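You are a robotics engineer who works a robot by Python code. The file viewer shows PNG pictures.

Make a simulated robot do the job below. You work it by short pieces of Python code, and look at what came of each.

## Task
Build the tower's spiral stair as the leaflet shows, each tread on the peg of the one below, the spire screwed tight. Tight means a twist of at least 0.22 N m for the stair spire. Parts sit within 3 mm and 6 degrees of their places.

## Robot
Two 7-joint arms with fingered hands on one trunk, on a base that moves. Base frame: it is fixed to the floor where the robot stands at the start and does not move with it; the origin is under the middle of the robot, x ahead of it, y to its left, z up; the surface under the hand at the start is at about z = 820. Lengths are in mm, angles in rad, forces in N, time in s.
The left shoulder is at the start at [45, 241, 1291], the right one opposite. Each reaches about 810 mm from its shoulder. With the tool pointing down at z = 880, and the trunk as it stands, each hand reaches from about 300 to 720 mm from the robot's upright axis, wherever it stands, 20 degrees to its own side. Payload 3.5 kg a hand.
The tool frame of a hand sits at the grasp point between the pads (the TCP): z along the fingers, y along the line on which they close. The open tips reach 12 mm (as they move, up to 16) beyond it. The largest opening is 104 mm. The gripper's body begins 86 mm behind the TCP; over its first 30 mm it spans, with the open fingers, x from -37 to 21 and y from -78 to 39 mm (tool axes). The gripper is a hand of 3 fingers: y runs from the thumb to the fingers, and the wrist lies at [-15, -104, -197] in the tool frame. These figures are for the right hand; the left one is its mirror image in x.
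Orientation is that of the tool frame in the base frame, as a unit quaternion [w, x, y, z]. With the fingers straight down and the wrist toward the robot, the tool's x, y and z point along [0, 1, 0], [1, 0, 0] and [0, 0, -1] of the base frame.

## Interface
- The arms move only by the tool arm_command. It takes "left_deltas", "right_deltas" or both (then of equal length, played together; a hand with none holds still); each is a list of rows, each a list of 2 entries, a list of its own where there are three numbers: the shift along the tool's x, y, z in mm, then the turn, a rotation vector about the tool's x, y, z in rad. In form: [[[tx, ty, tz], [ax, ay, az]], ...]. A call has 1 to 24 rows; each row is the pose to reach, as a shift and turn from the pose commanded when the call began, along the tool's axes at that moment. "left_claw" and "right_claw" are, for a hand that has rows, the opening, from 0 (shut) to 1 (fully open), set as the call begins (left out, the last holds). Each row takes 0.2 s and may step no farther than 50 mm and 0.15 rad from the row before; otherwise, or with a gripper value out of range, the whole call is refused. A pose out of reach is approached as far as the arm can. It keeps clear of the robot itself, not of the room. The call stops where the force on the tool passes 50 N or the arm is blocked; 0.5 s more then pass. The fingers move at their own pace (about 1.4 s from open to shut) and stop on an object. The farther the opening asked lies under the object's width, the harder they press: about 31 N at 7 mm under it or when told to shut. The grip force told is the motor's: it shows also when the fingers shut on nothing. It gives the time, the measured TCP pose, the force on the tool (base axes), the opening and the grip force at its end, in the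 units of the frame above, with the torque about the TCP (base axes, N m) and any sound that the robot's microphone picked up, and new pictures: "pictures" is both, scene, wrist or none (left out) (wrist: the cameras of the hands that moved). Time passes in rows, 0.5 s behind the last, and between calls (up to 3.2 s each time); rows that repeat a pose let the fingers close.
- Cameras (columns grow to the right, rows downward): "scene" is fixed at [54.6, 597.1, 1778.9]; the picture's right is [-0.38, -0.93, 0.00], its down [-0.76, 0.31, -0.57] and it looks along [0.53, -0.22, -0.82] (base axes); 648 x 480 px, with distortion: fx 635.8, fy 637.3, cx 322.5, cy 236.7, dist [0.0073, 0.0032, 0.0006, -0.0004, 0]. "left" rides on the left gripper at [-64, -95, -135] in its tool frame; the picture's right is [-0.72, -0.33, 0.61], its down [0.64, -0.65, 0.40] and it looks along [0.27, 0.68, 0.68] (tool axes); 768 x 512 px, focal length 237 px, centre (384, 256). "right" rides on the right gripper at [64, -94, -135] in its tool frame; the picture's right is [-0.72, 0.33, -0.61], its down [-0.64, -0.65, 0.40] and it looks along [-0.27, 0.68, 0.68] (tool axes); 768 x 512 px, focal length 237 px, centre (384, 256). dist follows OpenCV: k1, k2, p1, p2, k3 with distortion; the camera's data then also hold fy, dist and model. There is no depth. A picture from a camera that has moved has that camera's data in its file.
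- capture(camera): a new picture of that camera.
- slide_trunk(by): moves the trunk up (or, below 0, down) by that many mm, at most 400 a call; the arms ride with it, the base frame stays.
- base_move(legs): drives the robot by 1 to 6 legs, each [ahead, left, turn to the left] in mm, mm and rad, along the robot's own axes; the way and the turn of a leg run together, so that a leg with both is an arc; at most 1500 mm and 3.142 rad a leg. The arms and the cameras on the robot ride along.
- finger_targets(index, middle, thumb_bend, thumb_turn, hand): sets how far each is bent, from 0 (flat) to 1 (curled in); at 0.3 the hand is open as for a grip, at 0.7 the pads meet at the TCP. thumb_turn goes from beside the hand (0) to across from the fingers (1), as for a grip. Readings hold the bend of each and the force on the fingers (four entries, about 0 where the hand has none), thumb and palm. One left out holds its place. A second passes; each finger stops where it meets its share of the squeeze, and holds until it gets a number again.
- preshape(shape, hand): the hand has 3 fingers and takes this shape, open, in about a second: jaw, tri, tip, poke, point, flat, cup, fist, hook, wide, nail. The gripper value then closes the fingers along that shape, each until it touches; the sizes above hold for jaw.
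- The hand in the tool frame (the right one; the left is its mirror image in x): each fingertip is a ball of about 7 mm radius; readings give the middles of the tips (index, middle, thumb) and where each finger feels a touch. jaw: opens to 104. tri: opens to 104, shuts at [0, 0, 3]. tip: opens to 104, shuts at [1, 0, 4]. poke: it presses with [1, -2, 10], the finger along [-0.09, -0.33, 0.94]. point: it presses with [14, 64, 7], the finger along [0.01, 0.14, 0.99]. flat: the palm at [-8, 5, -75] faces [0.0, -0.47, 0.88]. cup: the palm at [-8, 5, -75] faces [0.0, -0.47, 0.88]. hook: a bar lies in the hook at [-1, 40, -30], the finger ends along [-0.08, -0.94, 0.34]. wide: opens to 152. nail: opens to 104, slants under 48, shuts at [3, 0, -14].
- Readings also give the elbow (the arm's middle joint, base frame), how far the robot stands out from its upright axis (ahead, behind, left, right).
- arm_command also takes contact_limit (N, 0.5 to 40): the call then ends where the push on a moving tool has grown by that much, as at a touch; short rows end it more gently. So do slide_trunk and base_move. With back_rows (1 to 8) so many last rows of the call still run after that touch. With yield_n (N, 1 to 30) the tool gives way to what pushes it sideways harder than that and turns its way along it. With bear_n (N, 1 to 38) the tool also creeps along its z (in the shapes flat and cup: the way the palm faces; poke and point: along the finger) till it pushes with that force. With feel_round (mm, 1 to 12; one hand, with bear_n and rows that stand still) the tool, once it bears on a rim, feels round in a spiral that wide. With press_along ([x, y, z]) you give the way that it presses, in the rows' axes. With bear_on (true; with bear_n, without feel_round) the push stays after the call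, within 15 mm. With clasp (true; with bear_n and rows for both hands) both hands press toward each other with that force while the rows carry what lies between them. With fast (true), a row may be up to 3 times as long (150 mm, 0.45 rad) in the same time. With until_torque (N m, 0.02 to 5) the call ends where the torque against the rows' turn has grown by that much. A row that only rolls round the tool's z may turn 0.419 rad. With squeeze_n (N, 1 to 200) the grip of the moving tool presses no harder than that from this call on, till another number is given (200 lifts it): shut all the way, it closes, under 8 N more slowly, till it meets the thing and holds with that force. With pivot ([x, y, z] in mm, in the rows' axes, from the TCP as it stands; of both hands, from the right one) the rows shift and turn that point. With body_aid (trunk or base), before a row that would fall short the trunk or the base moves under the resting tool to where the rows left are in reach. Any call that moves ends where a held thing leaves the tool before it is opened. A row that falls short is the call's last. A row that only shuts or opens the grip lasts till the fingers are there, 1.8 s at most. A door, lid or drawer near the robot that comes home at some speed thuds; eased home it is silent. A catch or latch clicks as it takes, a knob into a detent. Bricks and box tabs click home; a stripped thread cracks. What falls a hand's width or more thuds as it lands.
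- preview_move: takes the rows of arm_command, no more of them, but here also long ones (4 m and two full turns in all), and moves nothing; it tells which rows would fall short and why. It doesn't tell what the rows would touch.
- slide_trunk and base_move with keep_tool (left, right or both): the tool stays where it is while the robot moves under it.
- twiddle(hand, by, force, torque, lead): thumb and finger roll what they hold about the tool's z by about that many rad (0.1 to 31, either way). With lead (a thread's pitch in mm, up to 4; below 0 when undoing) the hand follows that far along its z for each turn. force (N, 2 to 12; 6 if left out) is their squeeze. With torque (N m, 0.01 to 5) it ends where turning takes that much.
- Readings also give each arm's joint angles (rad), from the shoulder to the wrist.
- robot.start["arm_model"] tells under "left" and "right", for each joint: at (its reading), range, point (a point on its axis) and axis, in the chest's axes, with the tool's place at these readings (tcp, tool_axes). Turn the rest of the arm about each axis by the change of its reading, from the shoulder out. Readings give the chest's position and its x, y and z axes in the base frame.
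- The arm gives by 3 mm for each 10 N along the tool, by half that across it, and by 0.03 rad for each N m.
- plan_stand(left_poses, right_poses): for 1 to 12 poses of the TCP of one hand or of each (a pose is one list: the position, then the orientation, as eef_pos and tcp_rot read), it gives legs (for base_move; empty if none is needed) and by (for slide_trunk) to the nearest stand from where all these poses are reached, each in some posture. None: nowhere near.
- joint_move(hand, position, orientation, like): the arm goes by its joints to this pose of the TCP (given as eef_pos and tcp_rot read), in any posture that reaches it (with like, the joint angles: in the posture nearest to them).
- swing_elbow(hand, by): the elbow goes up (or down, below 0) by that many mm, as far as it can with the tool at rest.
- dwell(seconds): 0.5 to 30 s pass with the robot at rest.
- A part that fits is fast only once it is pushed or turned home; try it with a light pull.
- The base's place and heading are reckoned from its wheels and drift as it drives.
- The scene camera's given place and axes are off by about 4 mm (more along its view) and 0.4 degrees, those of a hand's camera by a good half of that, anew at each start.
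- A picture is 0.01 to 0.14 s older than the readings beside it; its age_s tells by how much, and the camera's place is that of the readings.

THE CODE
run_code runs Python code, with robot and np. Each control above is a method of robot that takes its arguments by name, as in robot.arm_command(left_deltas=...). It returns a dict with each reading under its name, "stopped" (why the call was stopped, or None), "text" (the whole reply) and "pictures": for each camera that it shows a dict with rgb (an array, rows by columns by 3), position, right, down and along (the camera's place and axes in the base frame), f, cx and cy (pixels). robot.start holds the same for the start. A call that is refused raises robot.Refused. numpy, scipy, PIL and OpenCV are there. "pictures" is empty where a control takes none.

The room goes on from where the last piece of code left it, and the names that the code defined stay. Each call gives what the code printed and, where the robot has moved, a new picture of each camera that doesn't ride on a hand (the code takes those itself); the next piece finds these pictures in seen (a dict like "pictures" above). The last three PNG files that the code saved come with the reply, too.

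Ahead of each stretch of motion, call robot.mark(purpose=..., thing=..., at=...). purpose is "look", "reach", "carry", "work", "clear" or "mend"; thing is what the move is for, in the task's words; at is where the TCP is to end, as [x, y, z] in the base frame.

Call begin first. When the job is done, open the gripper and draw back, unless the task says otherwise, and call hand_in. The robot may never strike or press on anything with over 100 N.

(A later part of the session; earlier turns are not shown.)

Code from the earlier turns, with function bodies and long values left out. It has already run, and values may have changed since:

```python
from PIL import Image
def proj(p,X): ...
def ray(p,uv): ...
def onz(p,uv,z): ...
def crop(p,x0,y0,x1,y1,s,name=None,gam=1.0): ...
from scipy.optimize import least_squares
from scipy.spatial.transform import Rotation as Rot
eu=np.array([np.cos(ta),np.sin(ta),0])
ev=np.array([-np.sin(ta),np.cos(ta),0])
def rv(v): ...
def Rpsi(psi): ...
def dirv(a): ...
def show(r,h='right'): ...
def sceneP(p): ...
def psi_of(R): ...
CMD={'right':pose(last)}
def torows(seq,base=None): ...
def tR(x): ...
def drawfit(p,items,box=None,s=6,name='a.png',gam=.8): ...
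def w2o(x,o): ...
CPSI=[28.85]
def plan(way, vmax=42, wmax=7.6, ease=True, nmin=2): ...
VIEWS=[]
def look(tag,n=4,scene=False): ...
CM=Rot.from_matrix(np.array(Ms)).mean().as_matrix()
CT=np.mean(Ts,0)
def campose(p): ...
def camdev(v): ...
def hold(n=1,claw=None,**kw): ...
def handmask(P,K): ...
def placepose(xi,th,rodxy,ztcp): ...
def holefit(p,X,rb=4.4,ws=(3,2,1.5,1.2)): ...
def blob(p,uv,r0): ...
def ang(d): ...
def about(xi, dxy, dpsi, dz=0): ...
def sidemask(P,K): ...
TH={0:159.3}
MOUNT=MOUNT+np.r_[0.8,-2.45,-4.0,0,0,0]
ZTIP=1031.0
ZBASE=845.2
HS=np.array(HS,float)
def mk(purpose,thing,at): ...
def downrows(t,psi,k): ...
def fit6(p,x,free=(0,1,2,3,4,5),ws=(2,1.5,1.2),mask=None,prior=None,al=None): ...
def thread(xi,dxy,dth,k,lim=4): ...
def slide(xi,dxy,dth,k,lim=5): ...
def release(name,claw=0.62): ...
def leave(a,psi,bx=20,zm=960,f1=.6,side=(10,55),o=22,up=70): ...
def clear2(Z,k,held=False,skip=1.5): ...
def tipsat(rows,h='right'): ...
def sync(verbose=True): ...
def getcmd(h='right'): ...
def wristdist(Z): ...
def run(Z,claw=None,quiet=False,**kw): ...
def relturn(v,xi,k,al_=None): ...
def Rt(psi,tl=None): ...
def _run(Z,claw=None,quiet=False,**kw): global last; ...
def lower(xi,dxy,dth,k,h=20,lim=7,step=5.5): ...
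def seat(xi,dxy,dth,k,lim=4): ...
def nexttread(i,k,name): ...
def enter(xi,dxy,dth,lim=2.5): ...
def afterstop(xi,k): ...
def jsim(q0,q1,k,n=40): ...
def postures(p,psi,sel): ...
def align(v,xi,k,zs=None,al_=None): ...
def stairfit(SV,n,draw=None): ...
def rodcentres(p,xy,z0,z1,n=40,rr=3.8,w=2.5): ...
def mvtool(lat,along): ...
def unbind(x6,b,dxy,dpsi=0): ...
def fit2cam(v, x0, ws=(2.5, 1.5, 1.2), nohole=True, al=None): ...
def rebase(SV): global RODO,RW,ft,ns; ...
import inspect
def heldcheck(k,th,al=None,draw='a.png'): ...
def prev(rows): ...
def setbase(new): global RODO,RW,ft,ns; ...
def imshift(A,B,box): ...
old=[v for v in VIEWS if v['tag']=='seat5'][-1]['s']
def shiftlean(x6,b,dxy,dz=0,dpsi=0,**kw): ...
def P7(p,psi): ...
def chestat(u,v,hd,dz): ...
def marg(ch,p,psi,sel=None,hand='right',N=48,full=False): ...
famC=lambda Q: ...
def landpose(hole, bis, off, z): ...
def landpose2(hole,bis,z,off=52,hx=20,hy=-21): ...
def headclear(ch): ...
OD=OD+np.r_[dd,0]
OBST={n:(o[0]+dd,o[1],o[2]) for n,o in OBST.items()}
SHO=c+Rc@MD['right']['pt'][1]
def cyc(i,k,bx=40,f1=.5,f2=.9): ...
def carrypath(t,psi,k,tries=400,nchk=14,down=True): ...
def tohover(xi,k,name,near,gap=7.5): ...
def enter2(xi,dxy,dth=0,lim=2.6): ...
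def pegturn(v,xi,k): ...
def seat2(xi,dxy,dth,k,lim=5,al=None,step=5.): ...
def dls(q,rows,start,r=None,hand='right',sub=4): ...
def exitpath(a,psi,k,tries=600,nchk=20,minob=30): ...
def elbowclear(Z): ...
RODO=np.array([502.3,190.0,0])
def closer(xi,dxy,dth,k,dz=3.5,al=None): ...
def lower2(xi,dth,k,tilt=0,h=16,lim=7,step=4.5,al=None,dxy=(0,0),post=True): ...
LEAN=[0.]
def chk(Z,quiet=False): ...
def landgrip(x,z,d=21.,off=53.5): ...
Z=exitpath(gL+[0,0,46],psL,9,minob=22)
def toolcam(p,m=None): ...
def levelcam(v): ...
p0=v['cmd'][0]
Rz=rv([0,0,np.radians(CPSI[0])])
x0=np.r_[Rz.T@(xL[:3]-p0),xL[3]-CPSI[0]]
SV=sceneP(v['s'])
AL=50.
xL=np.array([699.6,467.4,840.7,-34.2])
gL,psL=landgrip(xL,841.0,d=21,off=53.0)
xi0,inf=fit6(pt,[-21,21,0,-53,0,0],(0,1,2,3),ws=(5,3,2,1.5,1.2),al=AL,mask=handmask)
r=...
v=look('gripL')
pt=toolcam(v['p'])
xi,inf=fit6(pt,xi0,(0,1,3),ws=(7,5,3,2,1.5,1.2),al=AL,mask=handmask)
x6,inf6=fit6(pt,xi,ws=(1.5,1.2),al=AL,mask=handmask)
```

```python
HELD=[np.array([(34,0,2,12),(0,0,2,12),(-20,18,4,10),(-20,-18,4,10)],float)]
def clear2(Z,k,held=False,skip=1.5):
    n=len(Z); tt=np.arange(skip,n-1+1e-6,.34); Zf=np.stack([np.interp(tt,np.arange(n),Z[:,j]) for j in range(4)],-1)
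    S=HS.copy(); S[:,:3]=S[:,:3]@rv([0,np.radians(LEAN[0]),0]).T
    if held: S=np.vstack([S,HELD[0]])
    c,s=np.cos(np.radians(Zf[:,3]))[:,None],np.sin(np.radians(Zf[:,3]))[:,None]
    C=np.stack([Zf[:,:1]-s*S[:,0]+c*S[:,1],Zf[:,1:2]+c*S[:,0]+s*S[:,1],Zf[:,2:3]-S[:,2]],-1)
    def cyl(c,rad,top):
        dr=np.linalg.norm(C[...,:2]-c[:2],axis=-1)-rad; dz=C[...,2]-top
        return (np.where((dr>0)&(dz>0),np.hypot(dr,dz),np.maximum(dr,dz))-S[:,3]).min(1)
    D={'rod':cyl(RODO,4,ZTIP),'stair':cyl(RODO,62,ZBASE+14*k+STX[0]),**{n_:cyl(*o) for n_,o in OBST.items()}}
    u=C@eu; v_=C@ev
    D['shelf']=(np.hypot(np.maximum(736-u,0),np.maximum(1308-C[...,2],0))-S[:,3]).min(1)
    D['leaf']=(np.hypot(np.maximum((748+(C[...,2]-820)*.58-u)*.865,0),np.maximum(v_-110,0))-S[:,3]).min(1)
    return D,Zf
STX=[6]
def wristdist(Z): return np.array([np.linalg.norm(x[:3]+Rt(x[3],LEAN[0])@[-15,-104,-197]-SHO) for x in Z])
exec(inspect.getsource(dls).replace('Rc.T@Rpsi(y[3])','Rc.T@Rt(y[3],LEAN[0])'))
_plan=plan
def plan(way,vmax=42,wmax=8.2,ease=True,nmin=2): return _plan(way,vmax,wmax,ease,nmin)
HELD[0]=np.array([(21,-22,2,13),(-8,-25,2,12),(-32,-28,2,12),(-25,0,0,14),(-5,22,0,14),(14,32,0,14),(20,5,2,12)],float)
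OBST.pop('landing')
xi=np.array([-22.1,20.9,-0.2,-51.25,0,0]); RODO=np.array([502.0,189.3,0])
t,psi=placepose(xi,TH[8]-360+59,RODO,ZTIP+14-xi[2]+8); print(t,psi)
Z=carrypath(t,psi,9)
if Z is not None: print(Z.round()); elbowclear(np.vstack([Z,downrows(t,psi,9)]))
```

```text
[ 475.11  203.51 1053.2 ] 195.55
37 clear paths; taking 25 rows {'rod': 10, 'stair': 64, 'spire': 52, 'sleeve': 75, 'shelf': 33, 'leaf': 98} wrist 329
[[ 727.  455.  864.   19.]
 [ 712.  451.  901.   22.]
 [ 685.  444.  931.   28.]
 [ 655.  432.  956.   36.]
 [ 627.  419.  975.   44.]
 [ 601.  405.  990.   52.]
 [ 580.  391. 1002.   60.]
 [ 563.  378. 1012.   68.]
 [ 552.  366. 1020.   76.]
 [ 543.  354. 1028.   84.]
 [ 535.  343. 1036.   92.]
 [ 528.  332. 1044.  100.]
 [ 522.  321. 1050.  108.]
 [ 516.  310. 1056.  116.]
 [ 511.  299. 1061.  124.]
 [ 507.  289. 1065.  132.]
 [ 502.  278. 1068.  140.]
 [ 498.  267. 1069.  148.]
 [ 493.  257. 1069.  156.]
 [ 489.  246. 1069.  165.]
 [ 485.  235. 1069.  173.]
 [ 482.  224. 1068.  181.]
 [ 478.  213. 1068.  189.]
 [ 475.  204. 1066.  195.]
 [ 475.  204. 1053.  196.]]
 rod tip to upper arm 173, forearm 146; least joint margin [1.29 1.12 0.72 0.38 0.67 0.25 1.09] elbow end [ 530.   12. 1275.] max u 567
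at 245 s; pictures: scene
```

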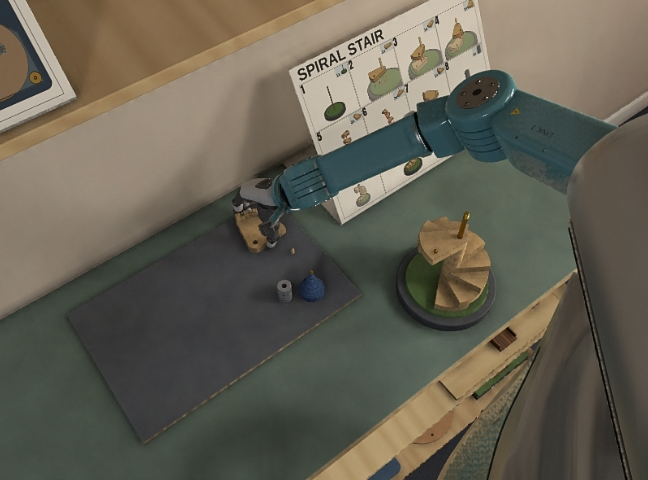

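```python
def alignL(v,xi,k=9,bias=1.0):
    cz=v['cmd'][0][2]; psi_=psi_of(v['cmd'][1]); Rz=rv([0,0,np.radians(psi_)]); w=lambda a:(a+180)%360-180
    pt=toolcam(v['p']); pl,T=levelcam(v); ztop=ZBASE+14*k
    x6,inf6=fit6(pt,np.r_[xi[:4],0,0],mask=handmask,ws=(2.5,1.5,1.2),al=AL)
    xi,inf=fit6(pt,np.r_[xi[:4],0,0],(0,1,3),mask=handmask,ws=(2.5,1.5,1.2),al=AL)
    Hh,rb_,e=holefit(pt,xi[:3],ws=(1.5,1.2)); Hl=T@Hh
    def vis(P,K):
        d=pl['position']-P; ok=K!=4
        for zz in (xi[2],xi[2]-14):
            Q=P+d*((zz-P[:,2])/d[:,2])[:,None]; q=(Q[:,:2]-xi[:2])@rv([0,0,np.radians(xi[3])])[:2,:2]; be=np.radians(AL-13.05)
            ok&=~(((np.hypot(*q.T)<64)&(np.abs(q[:,1])*np.cos(be)-q[:,0]*np.sin(be)<15.5)&(q[:,0]>-8))|(np.hypot(*q.T)<15.5))
        return ok
    xt,inft=fit6(pl,np.r_[Rz.T@(np.r_[RODO[:2],ztop]-v['cmd'][0]),TH[k-1]-psi_],(0,1,3),ws=(4,3,2,1.5,1.2),mask=vis)
    a=np.r_[(Hl-pl['position'])[:2],0]; rng_=np.linalg.norm(a); a/=rng_; nh=np.array([-a[1],a[0],0])
    zvis=cz+pl['position'][2]-(pl['position'][2]-xi[2]+14)*(rng_+1)/(rng_-15.5)
    oh=np.nan; Ch=np.zeros((0,3))
    if zvis>ztop+5:
        Ch=rodcentres(pl,xt[:2],ztop+2-cz,min(zvis-1,1012)-cz,w=3)
        if len(Ch)>5:
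            n2=np.median([np.cross([0,0,1],ray(pl,u[:2]))/np.linalg.norm(ray(pl,u[:2])[:2]) for u in Ch],0); oh=(Hl-pl['position'])@n2
    print(' in hand',xi[:4],'med %.2f'%inf['med'],'hole',Hh,'r %.2f'%rb_,'| 6dof',x6)
    print(' top tread',xt[:4],'abs %.2f'%((xt[3]+psi_)%360),'med %.2f n %d'%(inft['med'],inft['n']),'rod visible to %.0f n=%d'%(zvis,len(Ch)))
    print(' LATERAL by rod %.2f, by tread %.2f | ALONG by tread %.2f (bias removed) | turn %.2f, by record %.2f'%(oh,(Hl-xt[:3])@nh,(Hl-xt[:3])@a-bias,w(xt[3]+59-xi[3]),w(TH[k-1]+59-psi_-xi[3])))
    A_=drawfit(pl,[(inf['uv'],(0,255,255)),(Ch[:,:2],(255,0,0)),(inft['e'],(255,255,0))],box=[235,225,430,420],s=5,name=None)
    Image.fromarray(np.hstack([A_,crop(v['s'],395,160,525,355,5,None,.8)])).save('a.png')
    return xi,(lambda lat,al_:(Rz@(-lat*nh-al_*a))[:2])
mk('carry','landing',np.r_[t[:2],985]); r=run(Z[:24]); v=look('hovL',scene=True); camdev(v)
xi,mvL=alignL(v,xi)
```

```text
stop: None | t 250.4
 pos [475.4, 202.9, 1065.2] psi -164.85 zaxis [ 0.03 -0.13 -0.99] F [-0.1, 0.2, -1.3] T [-0.02, 0.0, 0.01] open 65.1 grip 18.1
 q [1.623, 1.318, -1.709, 2.129, 2.072, -1.763, -1.815] elbow [522.3, -5.2, 1294.7] chest [88.3, 316.2, 1301.1]
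 tips [[4.6, 42.8, 4.5], [-10.5, 36.5, 4.3], [0.7, -38.7, 3.0]] ff [10.3, 5.1, 0.1, 0.0, 16.2, 0.1]
  ['right_touch: [[6.6, 39.2, 4.3], [-9.7, 33.8, 3.8], [1.2, -35.1, 2.9]]', "right joints allow a turn about the tool's z of: [1.571, -1.571]"]
 meas-cmd [ 0.1  -1.24 -0.76] [0.04 0.17 0.06]
 cam-cmd [ 0.8  -0.85 -0.41] [-0.07  0.07  0.05]
 in hand [-21.57  22.31  -0.2  -52.31] med 0.24 hole [-21.96  22.39  -0.2 ] r 4.33 | 6dof [-20.7   22.12  -2.41 -51.93  -1.39   1.16]
 top tread [-22.42  20.2  -94.76 608.59] abs 83.68 med 0.17 n 61 rod visible to 1009 n=40
 LATERAL by rod 2.38, by tread 2.23 | ALONG by tread -1.18 (bias removed) | turn -0.10, by record 1.52
at 250 s; pictures: scene, a.png
```

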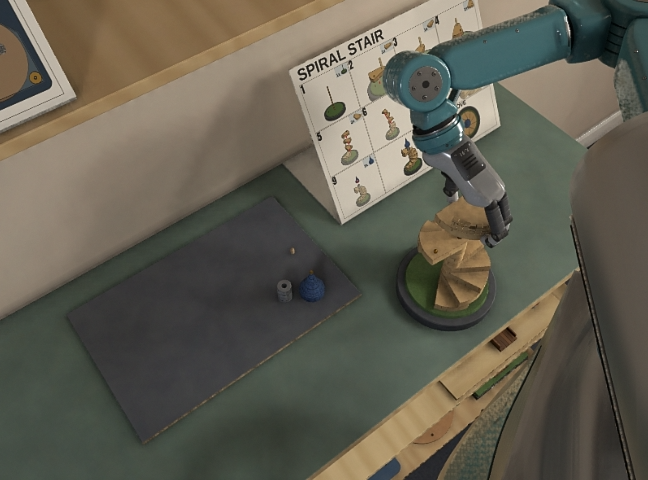

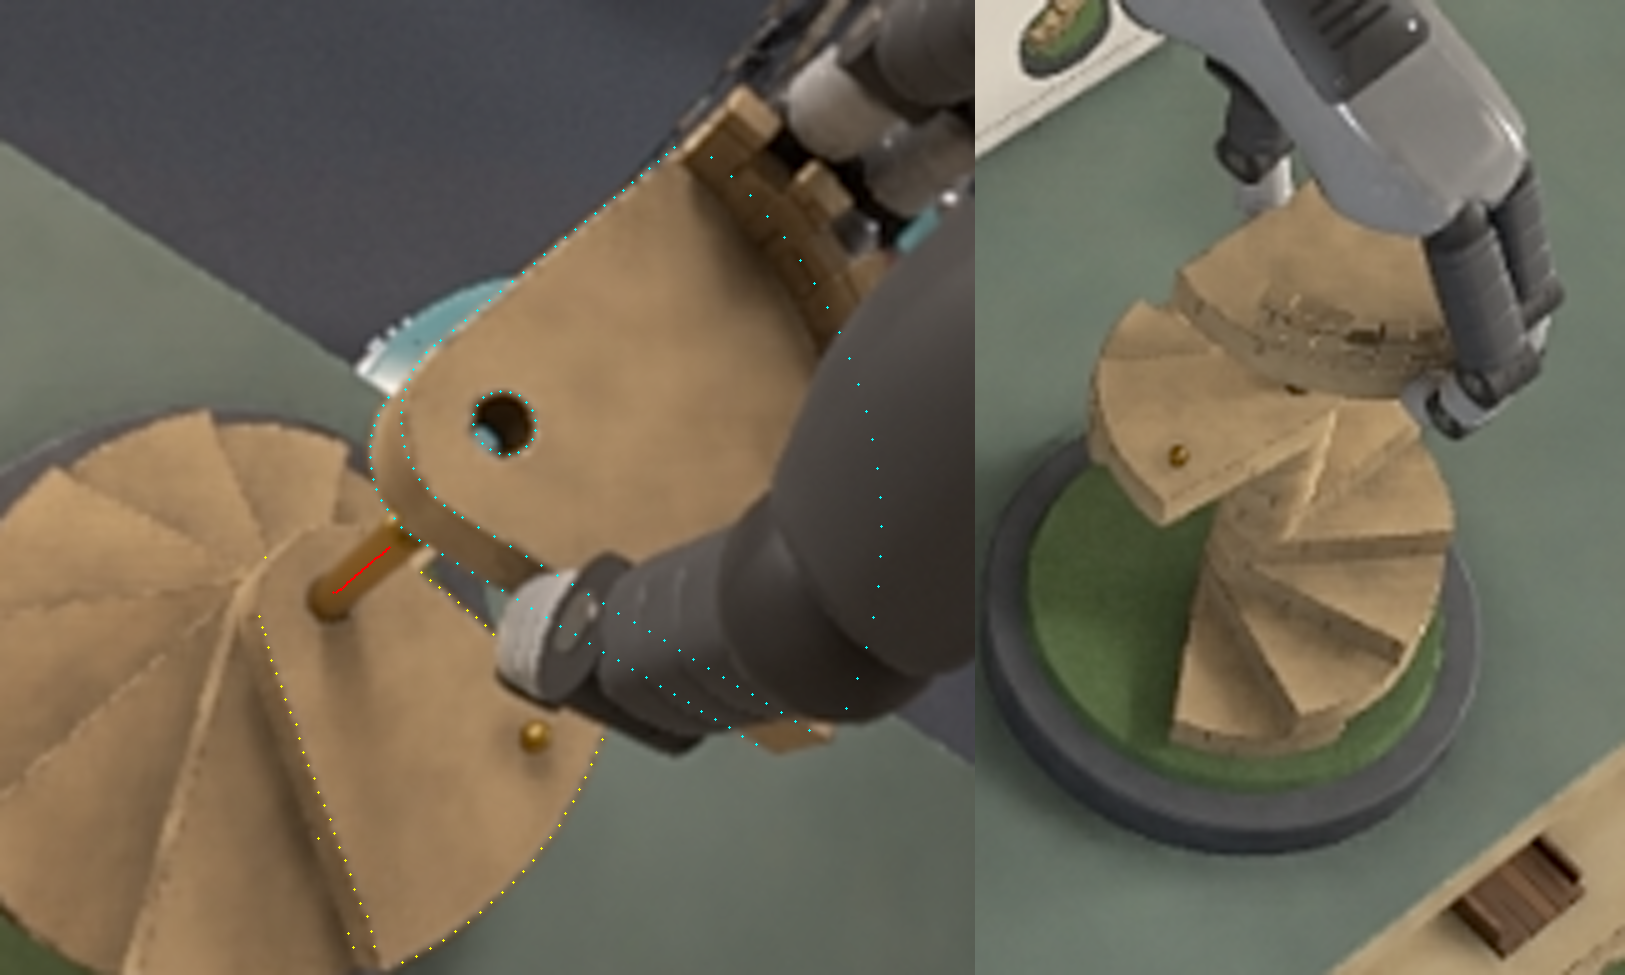

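```python
t,psi=about(xi,mvL(2.3,-0.9),0.6); zg=ZTIP+14-xi[2]+3.5; z0=t[2]
r=run(np.array([np.r_[t[:2],z0+(zg-z0)*f,psi] for f in (.45,.85,1)]))
v=look('nearL',scene=True); camdev(v); xi,mvL=alignL(v,xi)
```

```text
stop: None | t 251.3
 pos [474.1, 205.6, 1047.7] psi -164.37 zaxis [ 0.03 -0.14 -0.99] F [-0.2, 0.1, -1.5] T [-0.02, -0.01, -0.05] open 65.0 grip 17.9
 q [1.583, 1.295, -1.724, 2.114, 2.033, -1.726, -1.834] elbow [528.6, 5.0, 1289.5] chest [88.3, 316.1, 1301.1]
 tips [[4.6, 42.8, 4.5], [-10.5, 36.5, 4.3], [0.7, -38.7, 3.0]] ff [10.1, 5.6, 0.0, 0.1, 16.5, 0.1]
  ['right_touch: [[6.0, 39.1, 3.8], [-8.5, 32.9, 3.8], [0.6, -34.7, 2.3]]', "right joints allow a turn about the tool's z of: [1.745, -1.745]"]
 meas-cmd [-0.19 -0.57 -1.  ] [-0.13  0.18 -0.06]
 cam-cmd [ 2.04  0.33 -0.01] [ 0.02  0.08 -0.1 ]
 in hand [-21.7   22.21  -0.2  -52.03] med 0.22 hole [-21.89  22.24  -0.2 ] r 4.32 | 6dof [-21.48  22.17  -0.93 -51.61  -2.57   1.66]
 top tread [-21.53  23.37 -77.5  607.76] abs 83.45 med 0.24 n 55 rod visible to 992 n=40
 LATERAL by rod -0.87, by tread -1.19 | ALONG by tread -1.03 (bias removed) | turn -1.21, by record 0.64
at 251 s; pictures: scene, a.png
```

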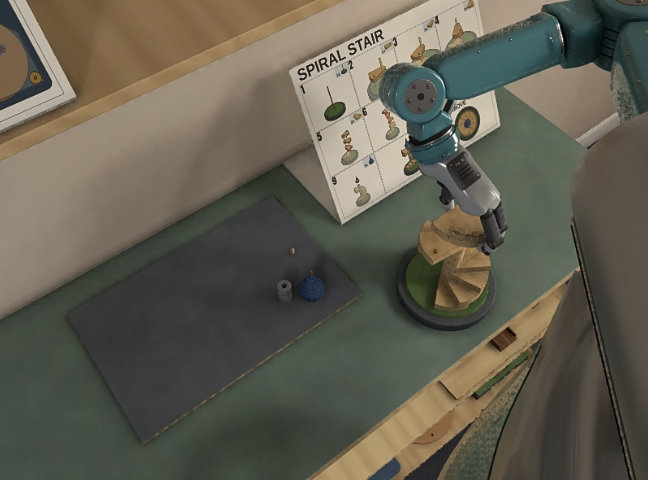

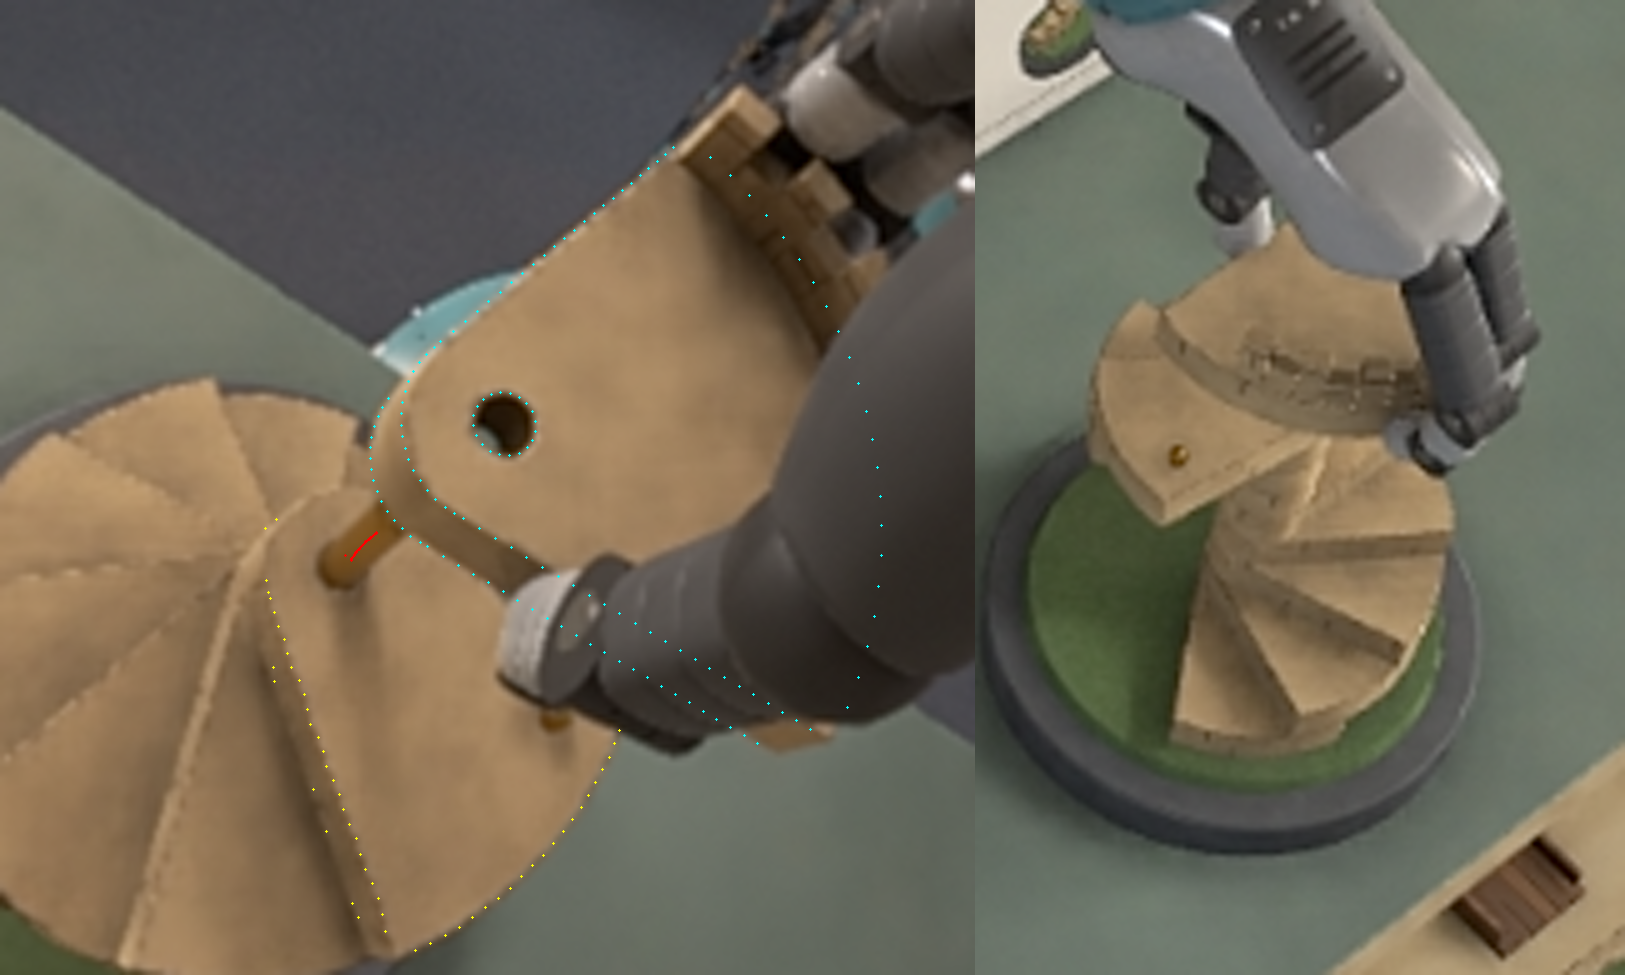

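```python
ok=enter2(xi,mvL(-0.9,-0.7),0,lim=2.8); print(ok)
v=look('entL',scene=True); camdev(v); x_,mvL=alignL(v,xi)
```

```text
stop: stopped in row 9 (right hand): the force on the tool changed by as much as was asked; the commanded pose now lies on the row's line, as far along as the tool got | t 253.7
 pos [471.8, 205.3, 1036.1] psi -164.37 zaxis [ 0.04 -0.14 -0.99] F [-0.8, 2.1, -0.3] T [0.0, -0.02, 0.02] open 56.2 grip 18.3
 q [1.552, 1.293, -1.731, 2.115, 2.005, -1.7, -1.843] elbow [526.9, 2.8, 1285.3] chest [88.0, 316.4, 1301.0]
 tips [[5.1, 38.7, 3.8], [-10.8, 33.3, 2.4], [-0.4, -33.8, 3.6]] ff [9.8, 3.9, 0.0, 0.0, 12.9, 0.0]
  ['right_touch: [[5.8, 36.1, 4.1], [-7.6, 28.9, 3.6], [1.2, -28.8, 3.4]]', "right joints allow a turn about the tool's z of: [1.745, -1.745]", "stopped in row 9 (right hand): the force on the tool changed by as much as was asked; the commanded pose now lies on the row's line, as far along as the tool got"]
 meas-cmd [-1.77  0.01  4.9 ] [-0.04  0.11 -0.06]
 sync: moved [ 0.35 -0.2   5.63] psi 195.69 -> 195.67 tilt [-7.7  -2.13  0.  ]
 entry at 1044.2
False
 cam-cmd [-0.06  0.11  0.33] [-0.07 -0.01 -0.04]
 in hand [-23.7   22.89  -0.2  -49.97] med 0.33 hole [-24.35  24.26  -0.2 ] r 4.26 | 6dof [-19.56  22.76  -9.69 -47.14   7.73   4.16]
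 top tread [-23.51  23.42 -65.63 607.47] abs 83.14 med 0.28 n 54 rod visible to 978 n=40
 LATERAL by rod 0.99, by tread 0.58 | ALONG by tread -2.03 (bias removed) | turn -3.56, by record -1.40
at 254 s; pictures: scene, a.png
```

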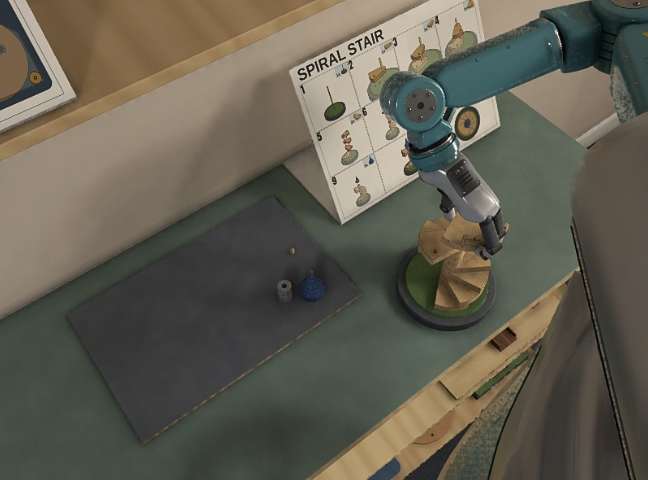

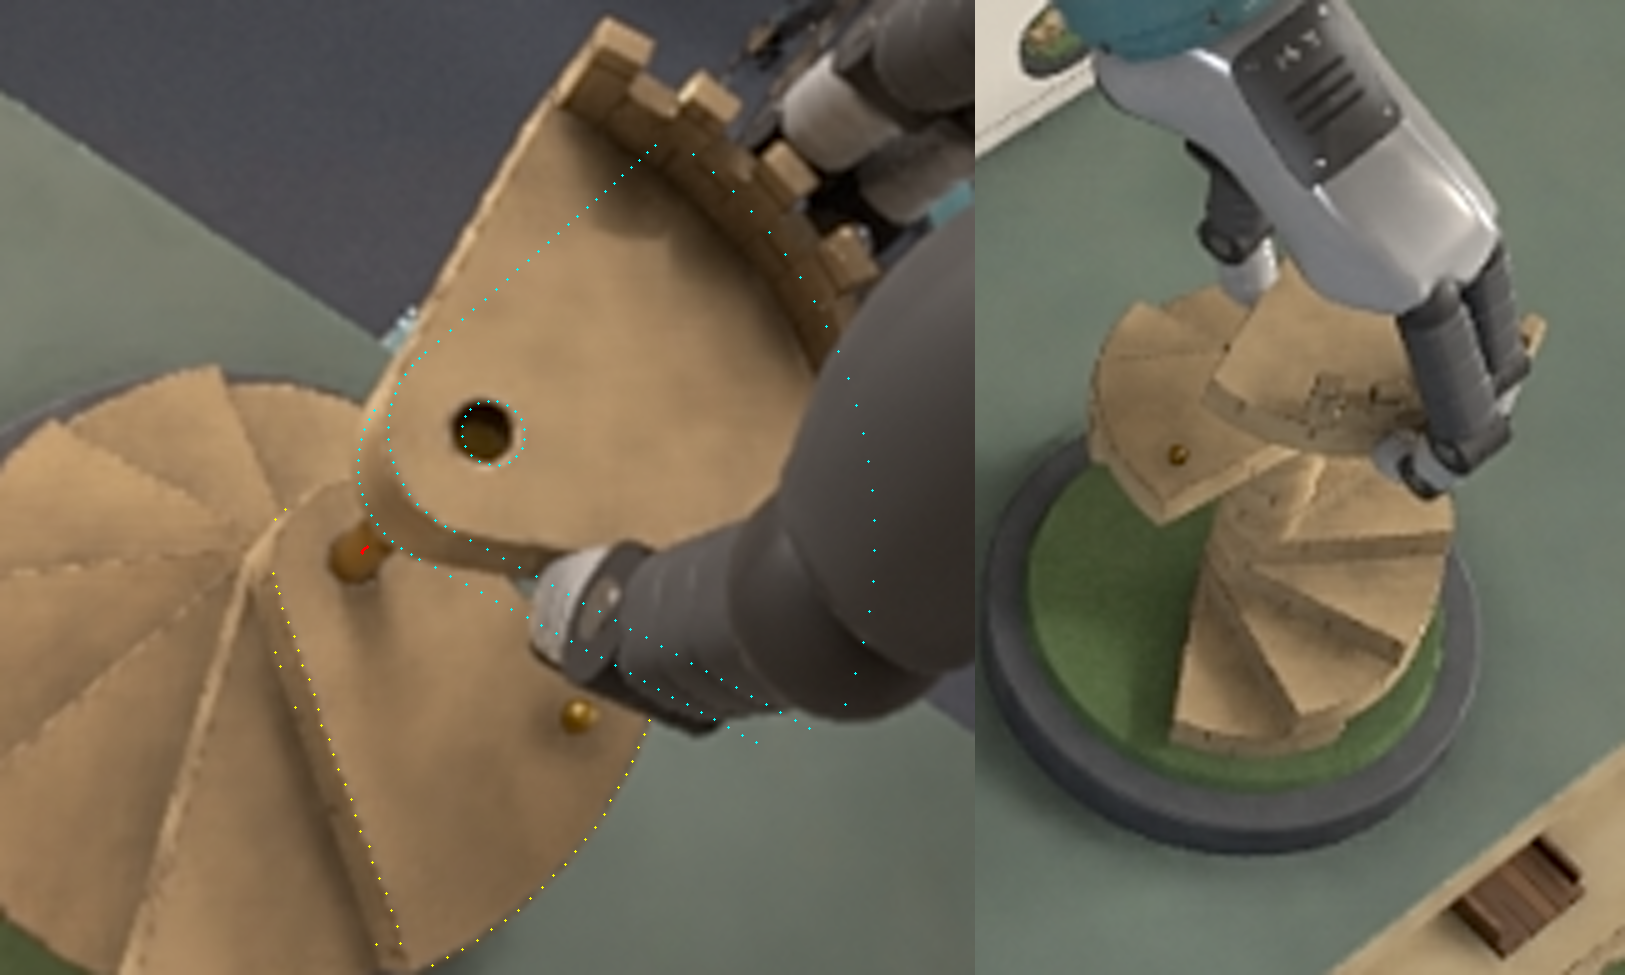

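```python
c_=robot.capture(camera='right'); print(c_['text'][:1500])
v=look('entL2',scene=True); pt=toolcam(v['p'])
print(imshift(VIEWS[-2]['p'],v['p'],(345,226,385,262)))
for st_ in ([-24,24.2,-.2,-31,0,0],[-24,24.2,-.2,-35,0,0]):
    xi2,inf=fit6(pt,st_,(0,1,3),ws=(6,4,2.5,1.5,1.2),al=AL,mask=handmask); print(xi2,inf['med'],inf['n'])
x6,inf6=fit6(pt,xi2,ws=(2,1.5,1.2),al=AL,mask=handmask); print('6dof',x6,inf6['med'])
drawfit(pt,[(inf6['uv'],(0,255,255))],box=[270,215,440,385],s=6)
SV=sceneP(v['s']); print('disc',imshift(old,SV,(468,295,498,330)))
```

```text
taken
[0.01 0.   1.06 0.82]
[-23.92  24.29  -0.2  -32.07   0.     0.  ] 0.370923249241524 80
[-23.92  24.29  -0.2  -32.07   0.     0.  ] 0.37092660086071416 80
6dof [-27.03  25.2    5.24 -32.51  -8.59   5.55] 0.1113411925768554
disc [ 0.01  0.02  1.   -1.  ]
at 254 s; pictures: a.png
```

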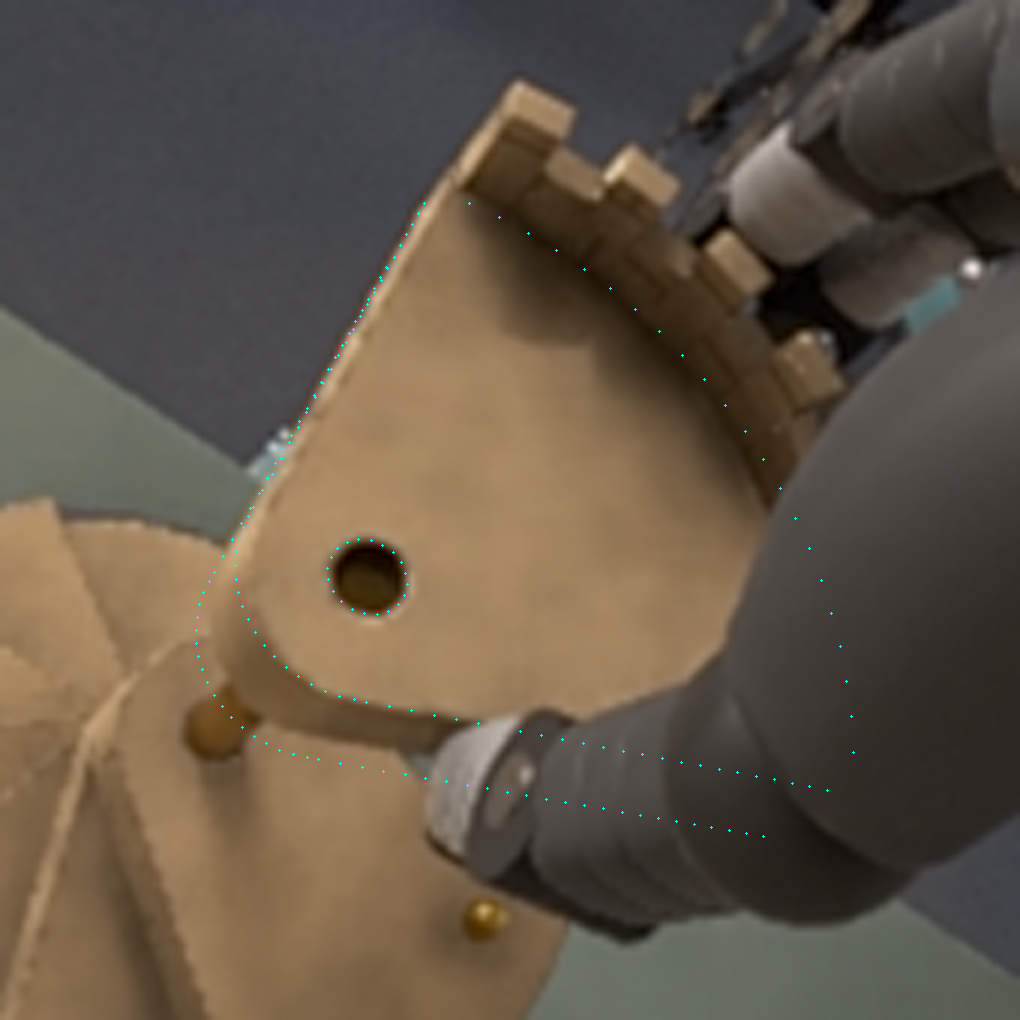

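```python
def swing(xi,dth,dz,n,dxy=(0,0),nth=None):
    p0=CMD['right'][0].copy(); ps=CPSI[0]; Z=[]; nth=nth or n
    for i in range(1,n+1):
        t,psi=about(xi,np.array(dxy)*min(1,i/1.5),dth*min(1,i/nth),dz*i/n); Z.append(np.r_[t,psi])
    return np.array(Z)
def stateL(tag,xi,ws=(8,5,3,2,1.5,1.2)):
    v=look(tag,scene=True); camdev(v); pt=toolcam(v['p']); pl,T=levelcam(v); best=None
    for d in (-4,0,5,12,20):
        x,inf=fit6(pt,np.r_[xi[:3],xi[3]+d,0,0],(0,1,3),ws=ws[1:],al=AL,mask=lambda P,K:(K!=0)&(K!=4)&(P[:,2]>xi[2]-99))
        sc=inf['n']-60*inf['med']
        if best is None or sc>best[0]: best=(sc,x,inf)
    _,x,inf=best; x6,inf6=fit6(pt,x,ws=(1.5,1.2),al=AL,mask=sidemask,prior=np.array([0,0,.6,0,.25,.25]))
    print(' in hand',x[:4],'med %.2f n %d'%(inf['med'],inf['n']),'6dof',x6,'med %.2f'%inf6['med'],'abs bis %.2f'%(x[3]+CPSI[0]))
    A_=drawfit(pl,[(inf['uv'],(0,255,255))],box=[235,215,430,410],s=5,name=None)
    Image.fromarray(np.hstack([A_,crop(v['s'],395,160,525,355,5,None,.8)])).save('a.png')
    return x
xi=np.array([-23.7,23.9,-.2,-31.5,0,0])
mk('mend','landing',np.r_[about(xi,[0,0],-20)[0][:2],985])
r=run(swing(xi,-10,-10,4,dxy=(-.2,.5)),claw=0.0,squeeze_n=9,contact_limit=6)
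xi=stateL('swL1',xi)
```

```text
stop: stopped in row 4 (right hand): the force on the tool changed by as much as was asked; the commanded pose now lies on the row's line, as far along as the tool got | t 255.2
 pos [473.7, 210.5, 1031.3] psi -171.80 zaxis [ 0.02 -0.14 -0.99] F [-1.8, 3.2, -0.6] T [0.0, -0.03, 0.01] open 54.5 grip 9.3
 q [1.527, 1.309, -1.721, 2.082, 2.025, -1.641, -1.787] elbow [523.8, -3.5, 1285.5] chest [88.0, 316.5, 1301.0]
 tips [[5.1, 38.7, 3.8], [-9.8, 31.6, 4.5], [-0.4, -33.8, 3.6]] ff [5.7, 2.5, 0.1, 0.0, 8.1, 0.0]
  ['right_touch: [[5.9, 34.2, 3.7], [-8.3, 28.0, 3.4], [2.6, -28.4, 2.8]]', "right joints allow a turn about the tool's z of: [1.571, -1.92]", "stopped in row 4 (right hand): the force on the tool changed by as much as was asked; the commanded pose now lies on the row's line, as far along as the tool got"]
 meas-cmd [-3.35  0.09  4.47] [0.1  0.17 2.53]
 sync: moved [-1.38 -1.58  3.83] psi 185.67 -> 188.18 tilt [-7.94 -1.15 -0.  ]
 cam-cmd [0.02 2.2  0.41] [0.05 0.13 0.01]
 in hand [-18.55  26.48  -0.2  -28.37] med 0.20 n 51 6dof [-18.76  27.62  -0.19 -28.64  -6.48   0.4 ] med 0.11 abs bis 159.80
at 255 s; pictures: scene, a.png
```

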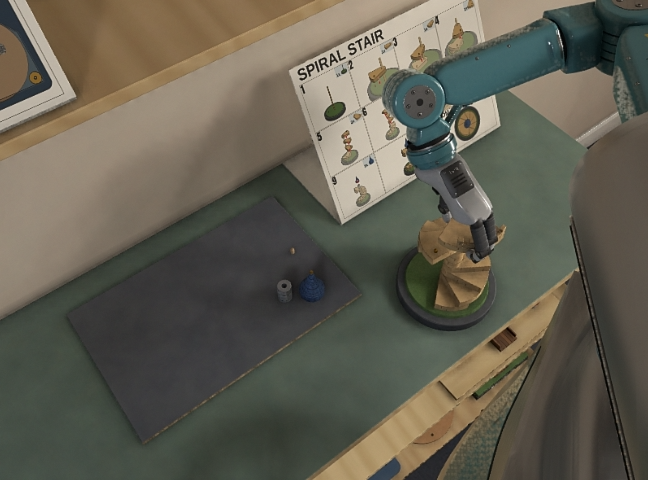

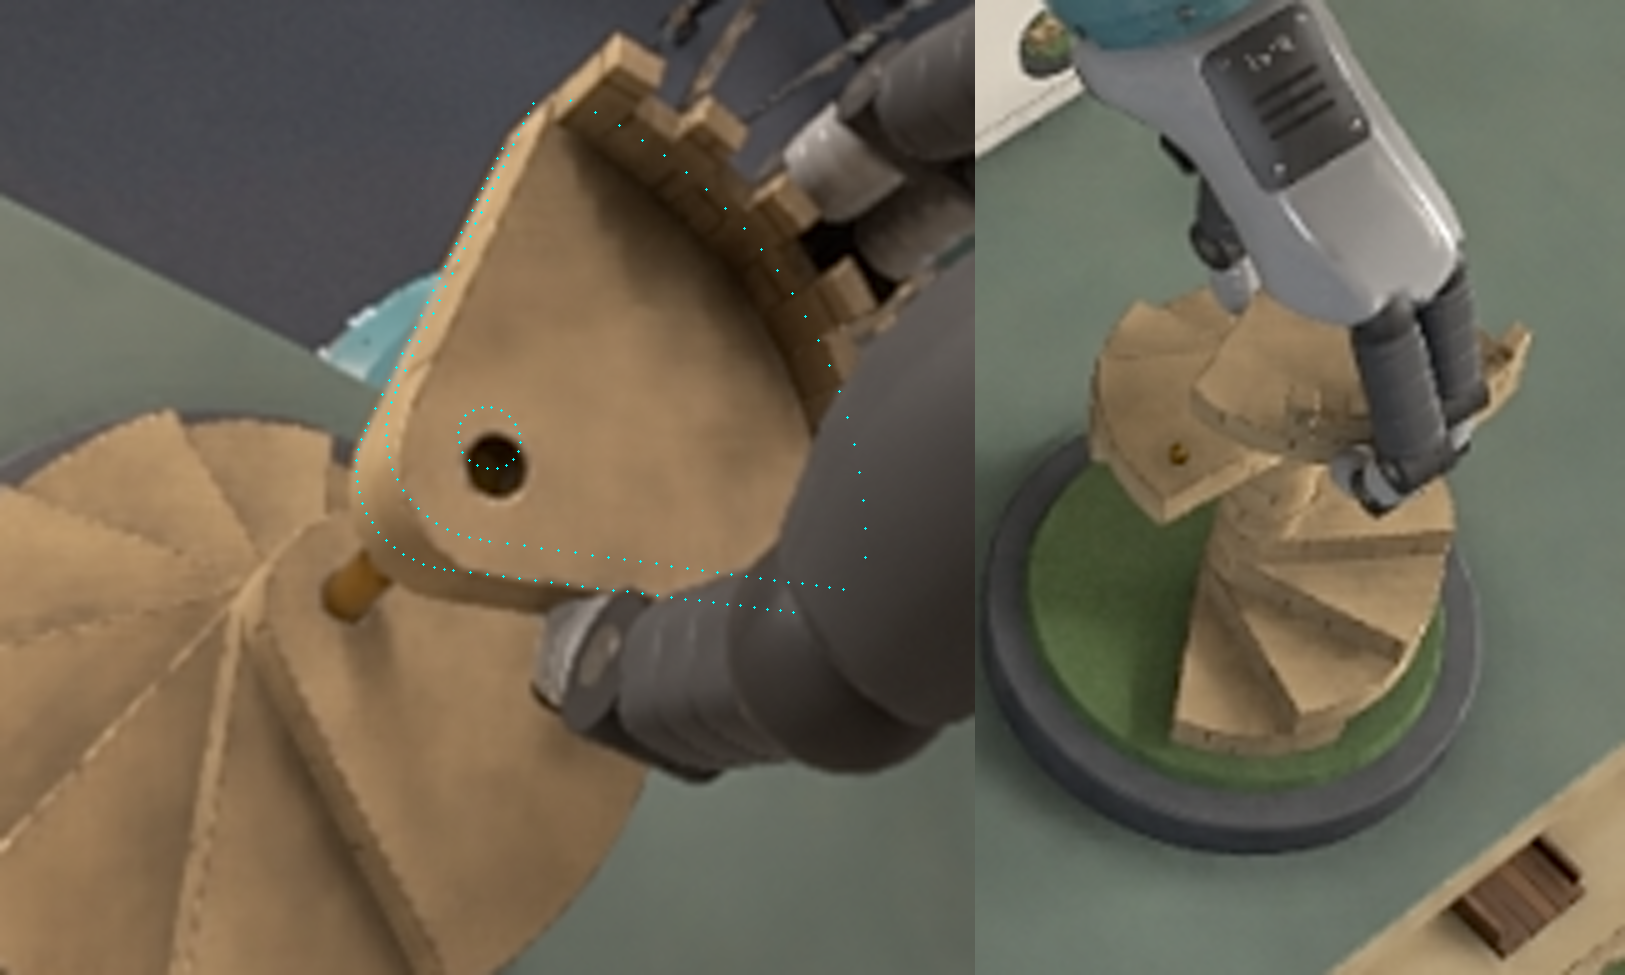

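```python
v=VIEWS[-1]; SV=sceneP(v['s']); print('disc',imshift(old,SV,(468,295,498,330)),imshift(old,SV,(396,270,420,320)))
G={q['tag']:q for q in VIEWS}
Image.fromarray(np.hstack([crop(G['nearL']['p'],295,215,425,345,6),crop(G['swL1']['p'],295,215,425,345,6)])).save('a.png')
Image.fromarray(np.hstack([crop(G['nearL']['s'],420,190,520,270,8,None,.8),crop(G['swL1']['s'],420,190,520,270,8,None,.8)])).save('b.png')
pt=toolcam(v['p'])
u,_=blob(pt,np.array([334.,308.]),7); print(u)
for z in (-4,-2,0,2,4,6): print(z,onz(pt,u,z))
Rz=rv([0,0,np.radians(CPSI[0])]); print('rod in hand by kinematics',Rz.T@(np.r_[502.6,188.8,1030]-v['cmd'][0]))
pl,T=levelcam(v); xt,inft=fit6(pl,np.r_[Rz.T@(np.r_[502.6,188.8,ZBASE+126]-v['cmd'][0]),TH[8]-1.5-CPSI[0]],(0,1,3),ws=(4,3,2,1.5,1.2),mask=lambda P,K:((K==2)|((K==0)&(P[:,0]<-22))|(K==3))); print('top tread',xt,inft['med'],inft['n'])
```

```text
disc [ 0.01  0.01  1.   -1.  ] [  0.16  -0.05   1.15 -19.53]
[333.74 307.73]
-4 [-19.57  23.23  -4.  ]
-2 [-20.59  23.51  -2.  ]
0 [-21.61  23.79   0.  ]
2 [-22.63  24.07   2.  ]
4 [-23.65  24.35   4.  ]
6 [-24.67  24.63   6.  ]
rod in hand by kinematics [-23.81  23.66  -0.67]
top tread [-24.15  25.98 -59.47 254.78   0.     0.  ] 0.20690356238116403 52
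at 255 s; pictures: a.png, b.png
```

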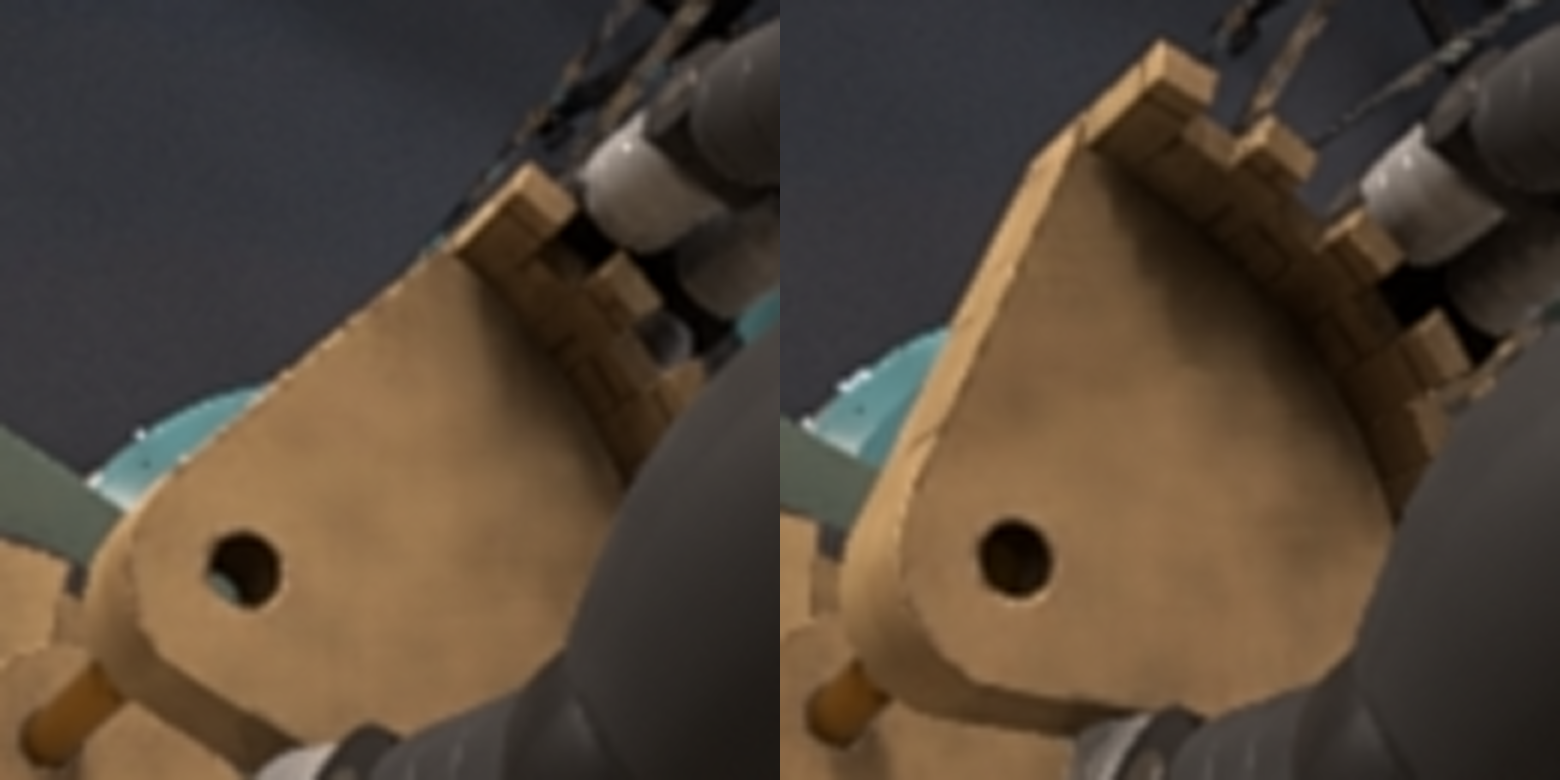

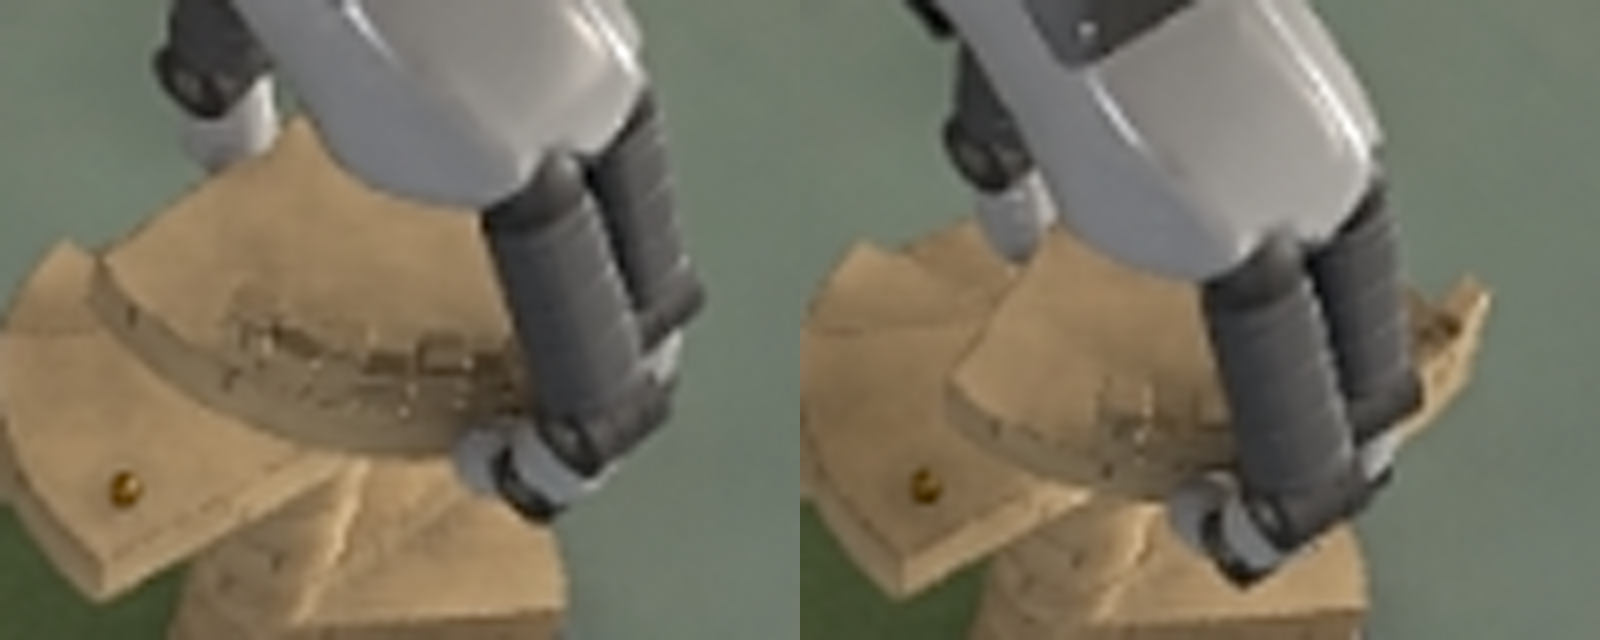

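```python
cu=lambda c,o=(295,215),s=6: np.array(o)+(np.array(c,float)+.5)/s-.5
ptn=toolcam(G['nearL']['p']); xn=np.array([-21.85,22.22,-.3,-52.0,0,0])
def oncyl(p,u,x,R):
    Rl=tR(x); o=Rl.T@(p['position']-x[:3]); d=Rl.T@ray(p,u); a=d[:2]@d[:2]; b=2*o[:2]@d[:2]; c=o[:2]@o[:2]-R*R
    return o+d*(-b+np.sqrt(b*b-4*a*c))/(2*a)
near={'m1oc':(527,163),'m1ow':(575,203),'m2oc':(620,253),'m2ow':(660,296)}
MP={n:oncyl(ptn,cu(c),xn,62) for n,c in near.items()}
for n,q in MP.items(): print(n,q,'%.1f deg'%ang(q))
def onzl(p,u,x,z):
    Rl=tR(x); o=Rl.T@(p['position']-x[:3]); d=Rl.T@ray(p,u); return o+d*(z-o[2])/d[2]
hz=np.mean([q[2] for q in MP.values()])
for n,c,z in (('m1ic',(508,188),hz),('m1iw',(553,228),hz),('m2ic',(598,278),hz),('m2iw',(637,318),hz),('foot',(455,248),0)):
    MP[n]=onzl(ptn,cu(c),xn,z); print(n,MP[n],'r %.1f %.1f deg'%(np.hypot(*MP[n][:2]),ang(MP[n])))
MP['hole']=np.zeros(3); MP['cb']=62*dirv(50)+[0,0,-14]
obs={'hole':(236,559),'cb':(252,163),'foot':(305,147),'m1oc':(383,37),'m1ic':(368,70),'m1iw':(425,108),'m1ow':(438,75),'m2oc':(490,113),'m2ic':(473,143),'m2iw':(520,180),'m2ow':(537,150)}
pt=toolcam(G['swL1']['p'])
def f(x): return np.concatenate([proj(pt,x[:3]+tR(x)@MP[n])[0]-cu(c) for n,c in obs.items()])
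s=least_squares(f,[-23,24,4,-30,8,0]); print(s.x,np.sqrt(np.mean(s.fun**2)),'normal',tR(s.x)[:,2])
x6,inf6=fit6(pt,s.x,ws=(2,1.5,1.2),al=AL,mask=handmask); print(x6,inf6['med'],inf6['n'],'normal',tR(x6)[:,2])
drawfit(pt,[(inf6['uv'],(0,255,255)),(np.array([proj(pt,x6[:3]+tR(x6)@q)[0] for q in MP.values()]),(255,0,0))],box=[290,210,430,350],s=7)
```

```text
m1oc [40.34 47.09 17.45] 49.4 deg
m1ow [46.3  41.24 17.68] 41.7 deg
m2oc [51.78 34.1  17.34] 33.4 deg
m2ow [55.66 27.3  18.21] 26.1 deg
m1ic [36.01 42.64 17.67] r 55.8 49.8 deg
m1iw [41.51 37.02 17.67] r 55.6 41.7 deg
m2ic [46.58 29.86 17.67] r 55.3 32.7 deg
m2iw [51.13 24.16 17.67] r 56.6 25.3 deg
foot [37.85 43.69  0.  ] r 57.8 49.1 deg
[-25.79  25.1    8.66 -29.11   3.76   5.54] 0.6080928021921388 normal [ 0.05 -0.1   0.99]
[-25.83  25.17   8.49 -28.84  -0.25   7.11] 0.14664333238582866 78 normal [ 0.11 -0.06  0.99]
at 255 s; pictures: a.png
```

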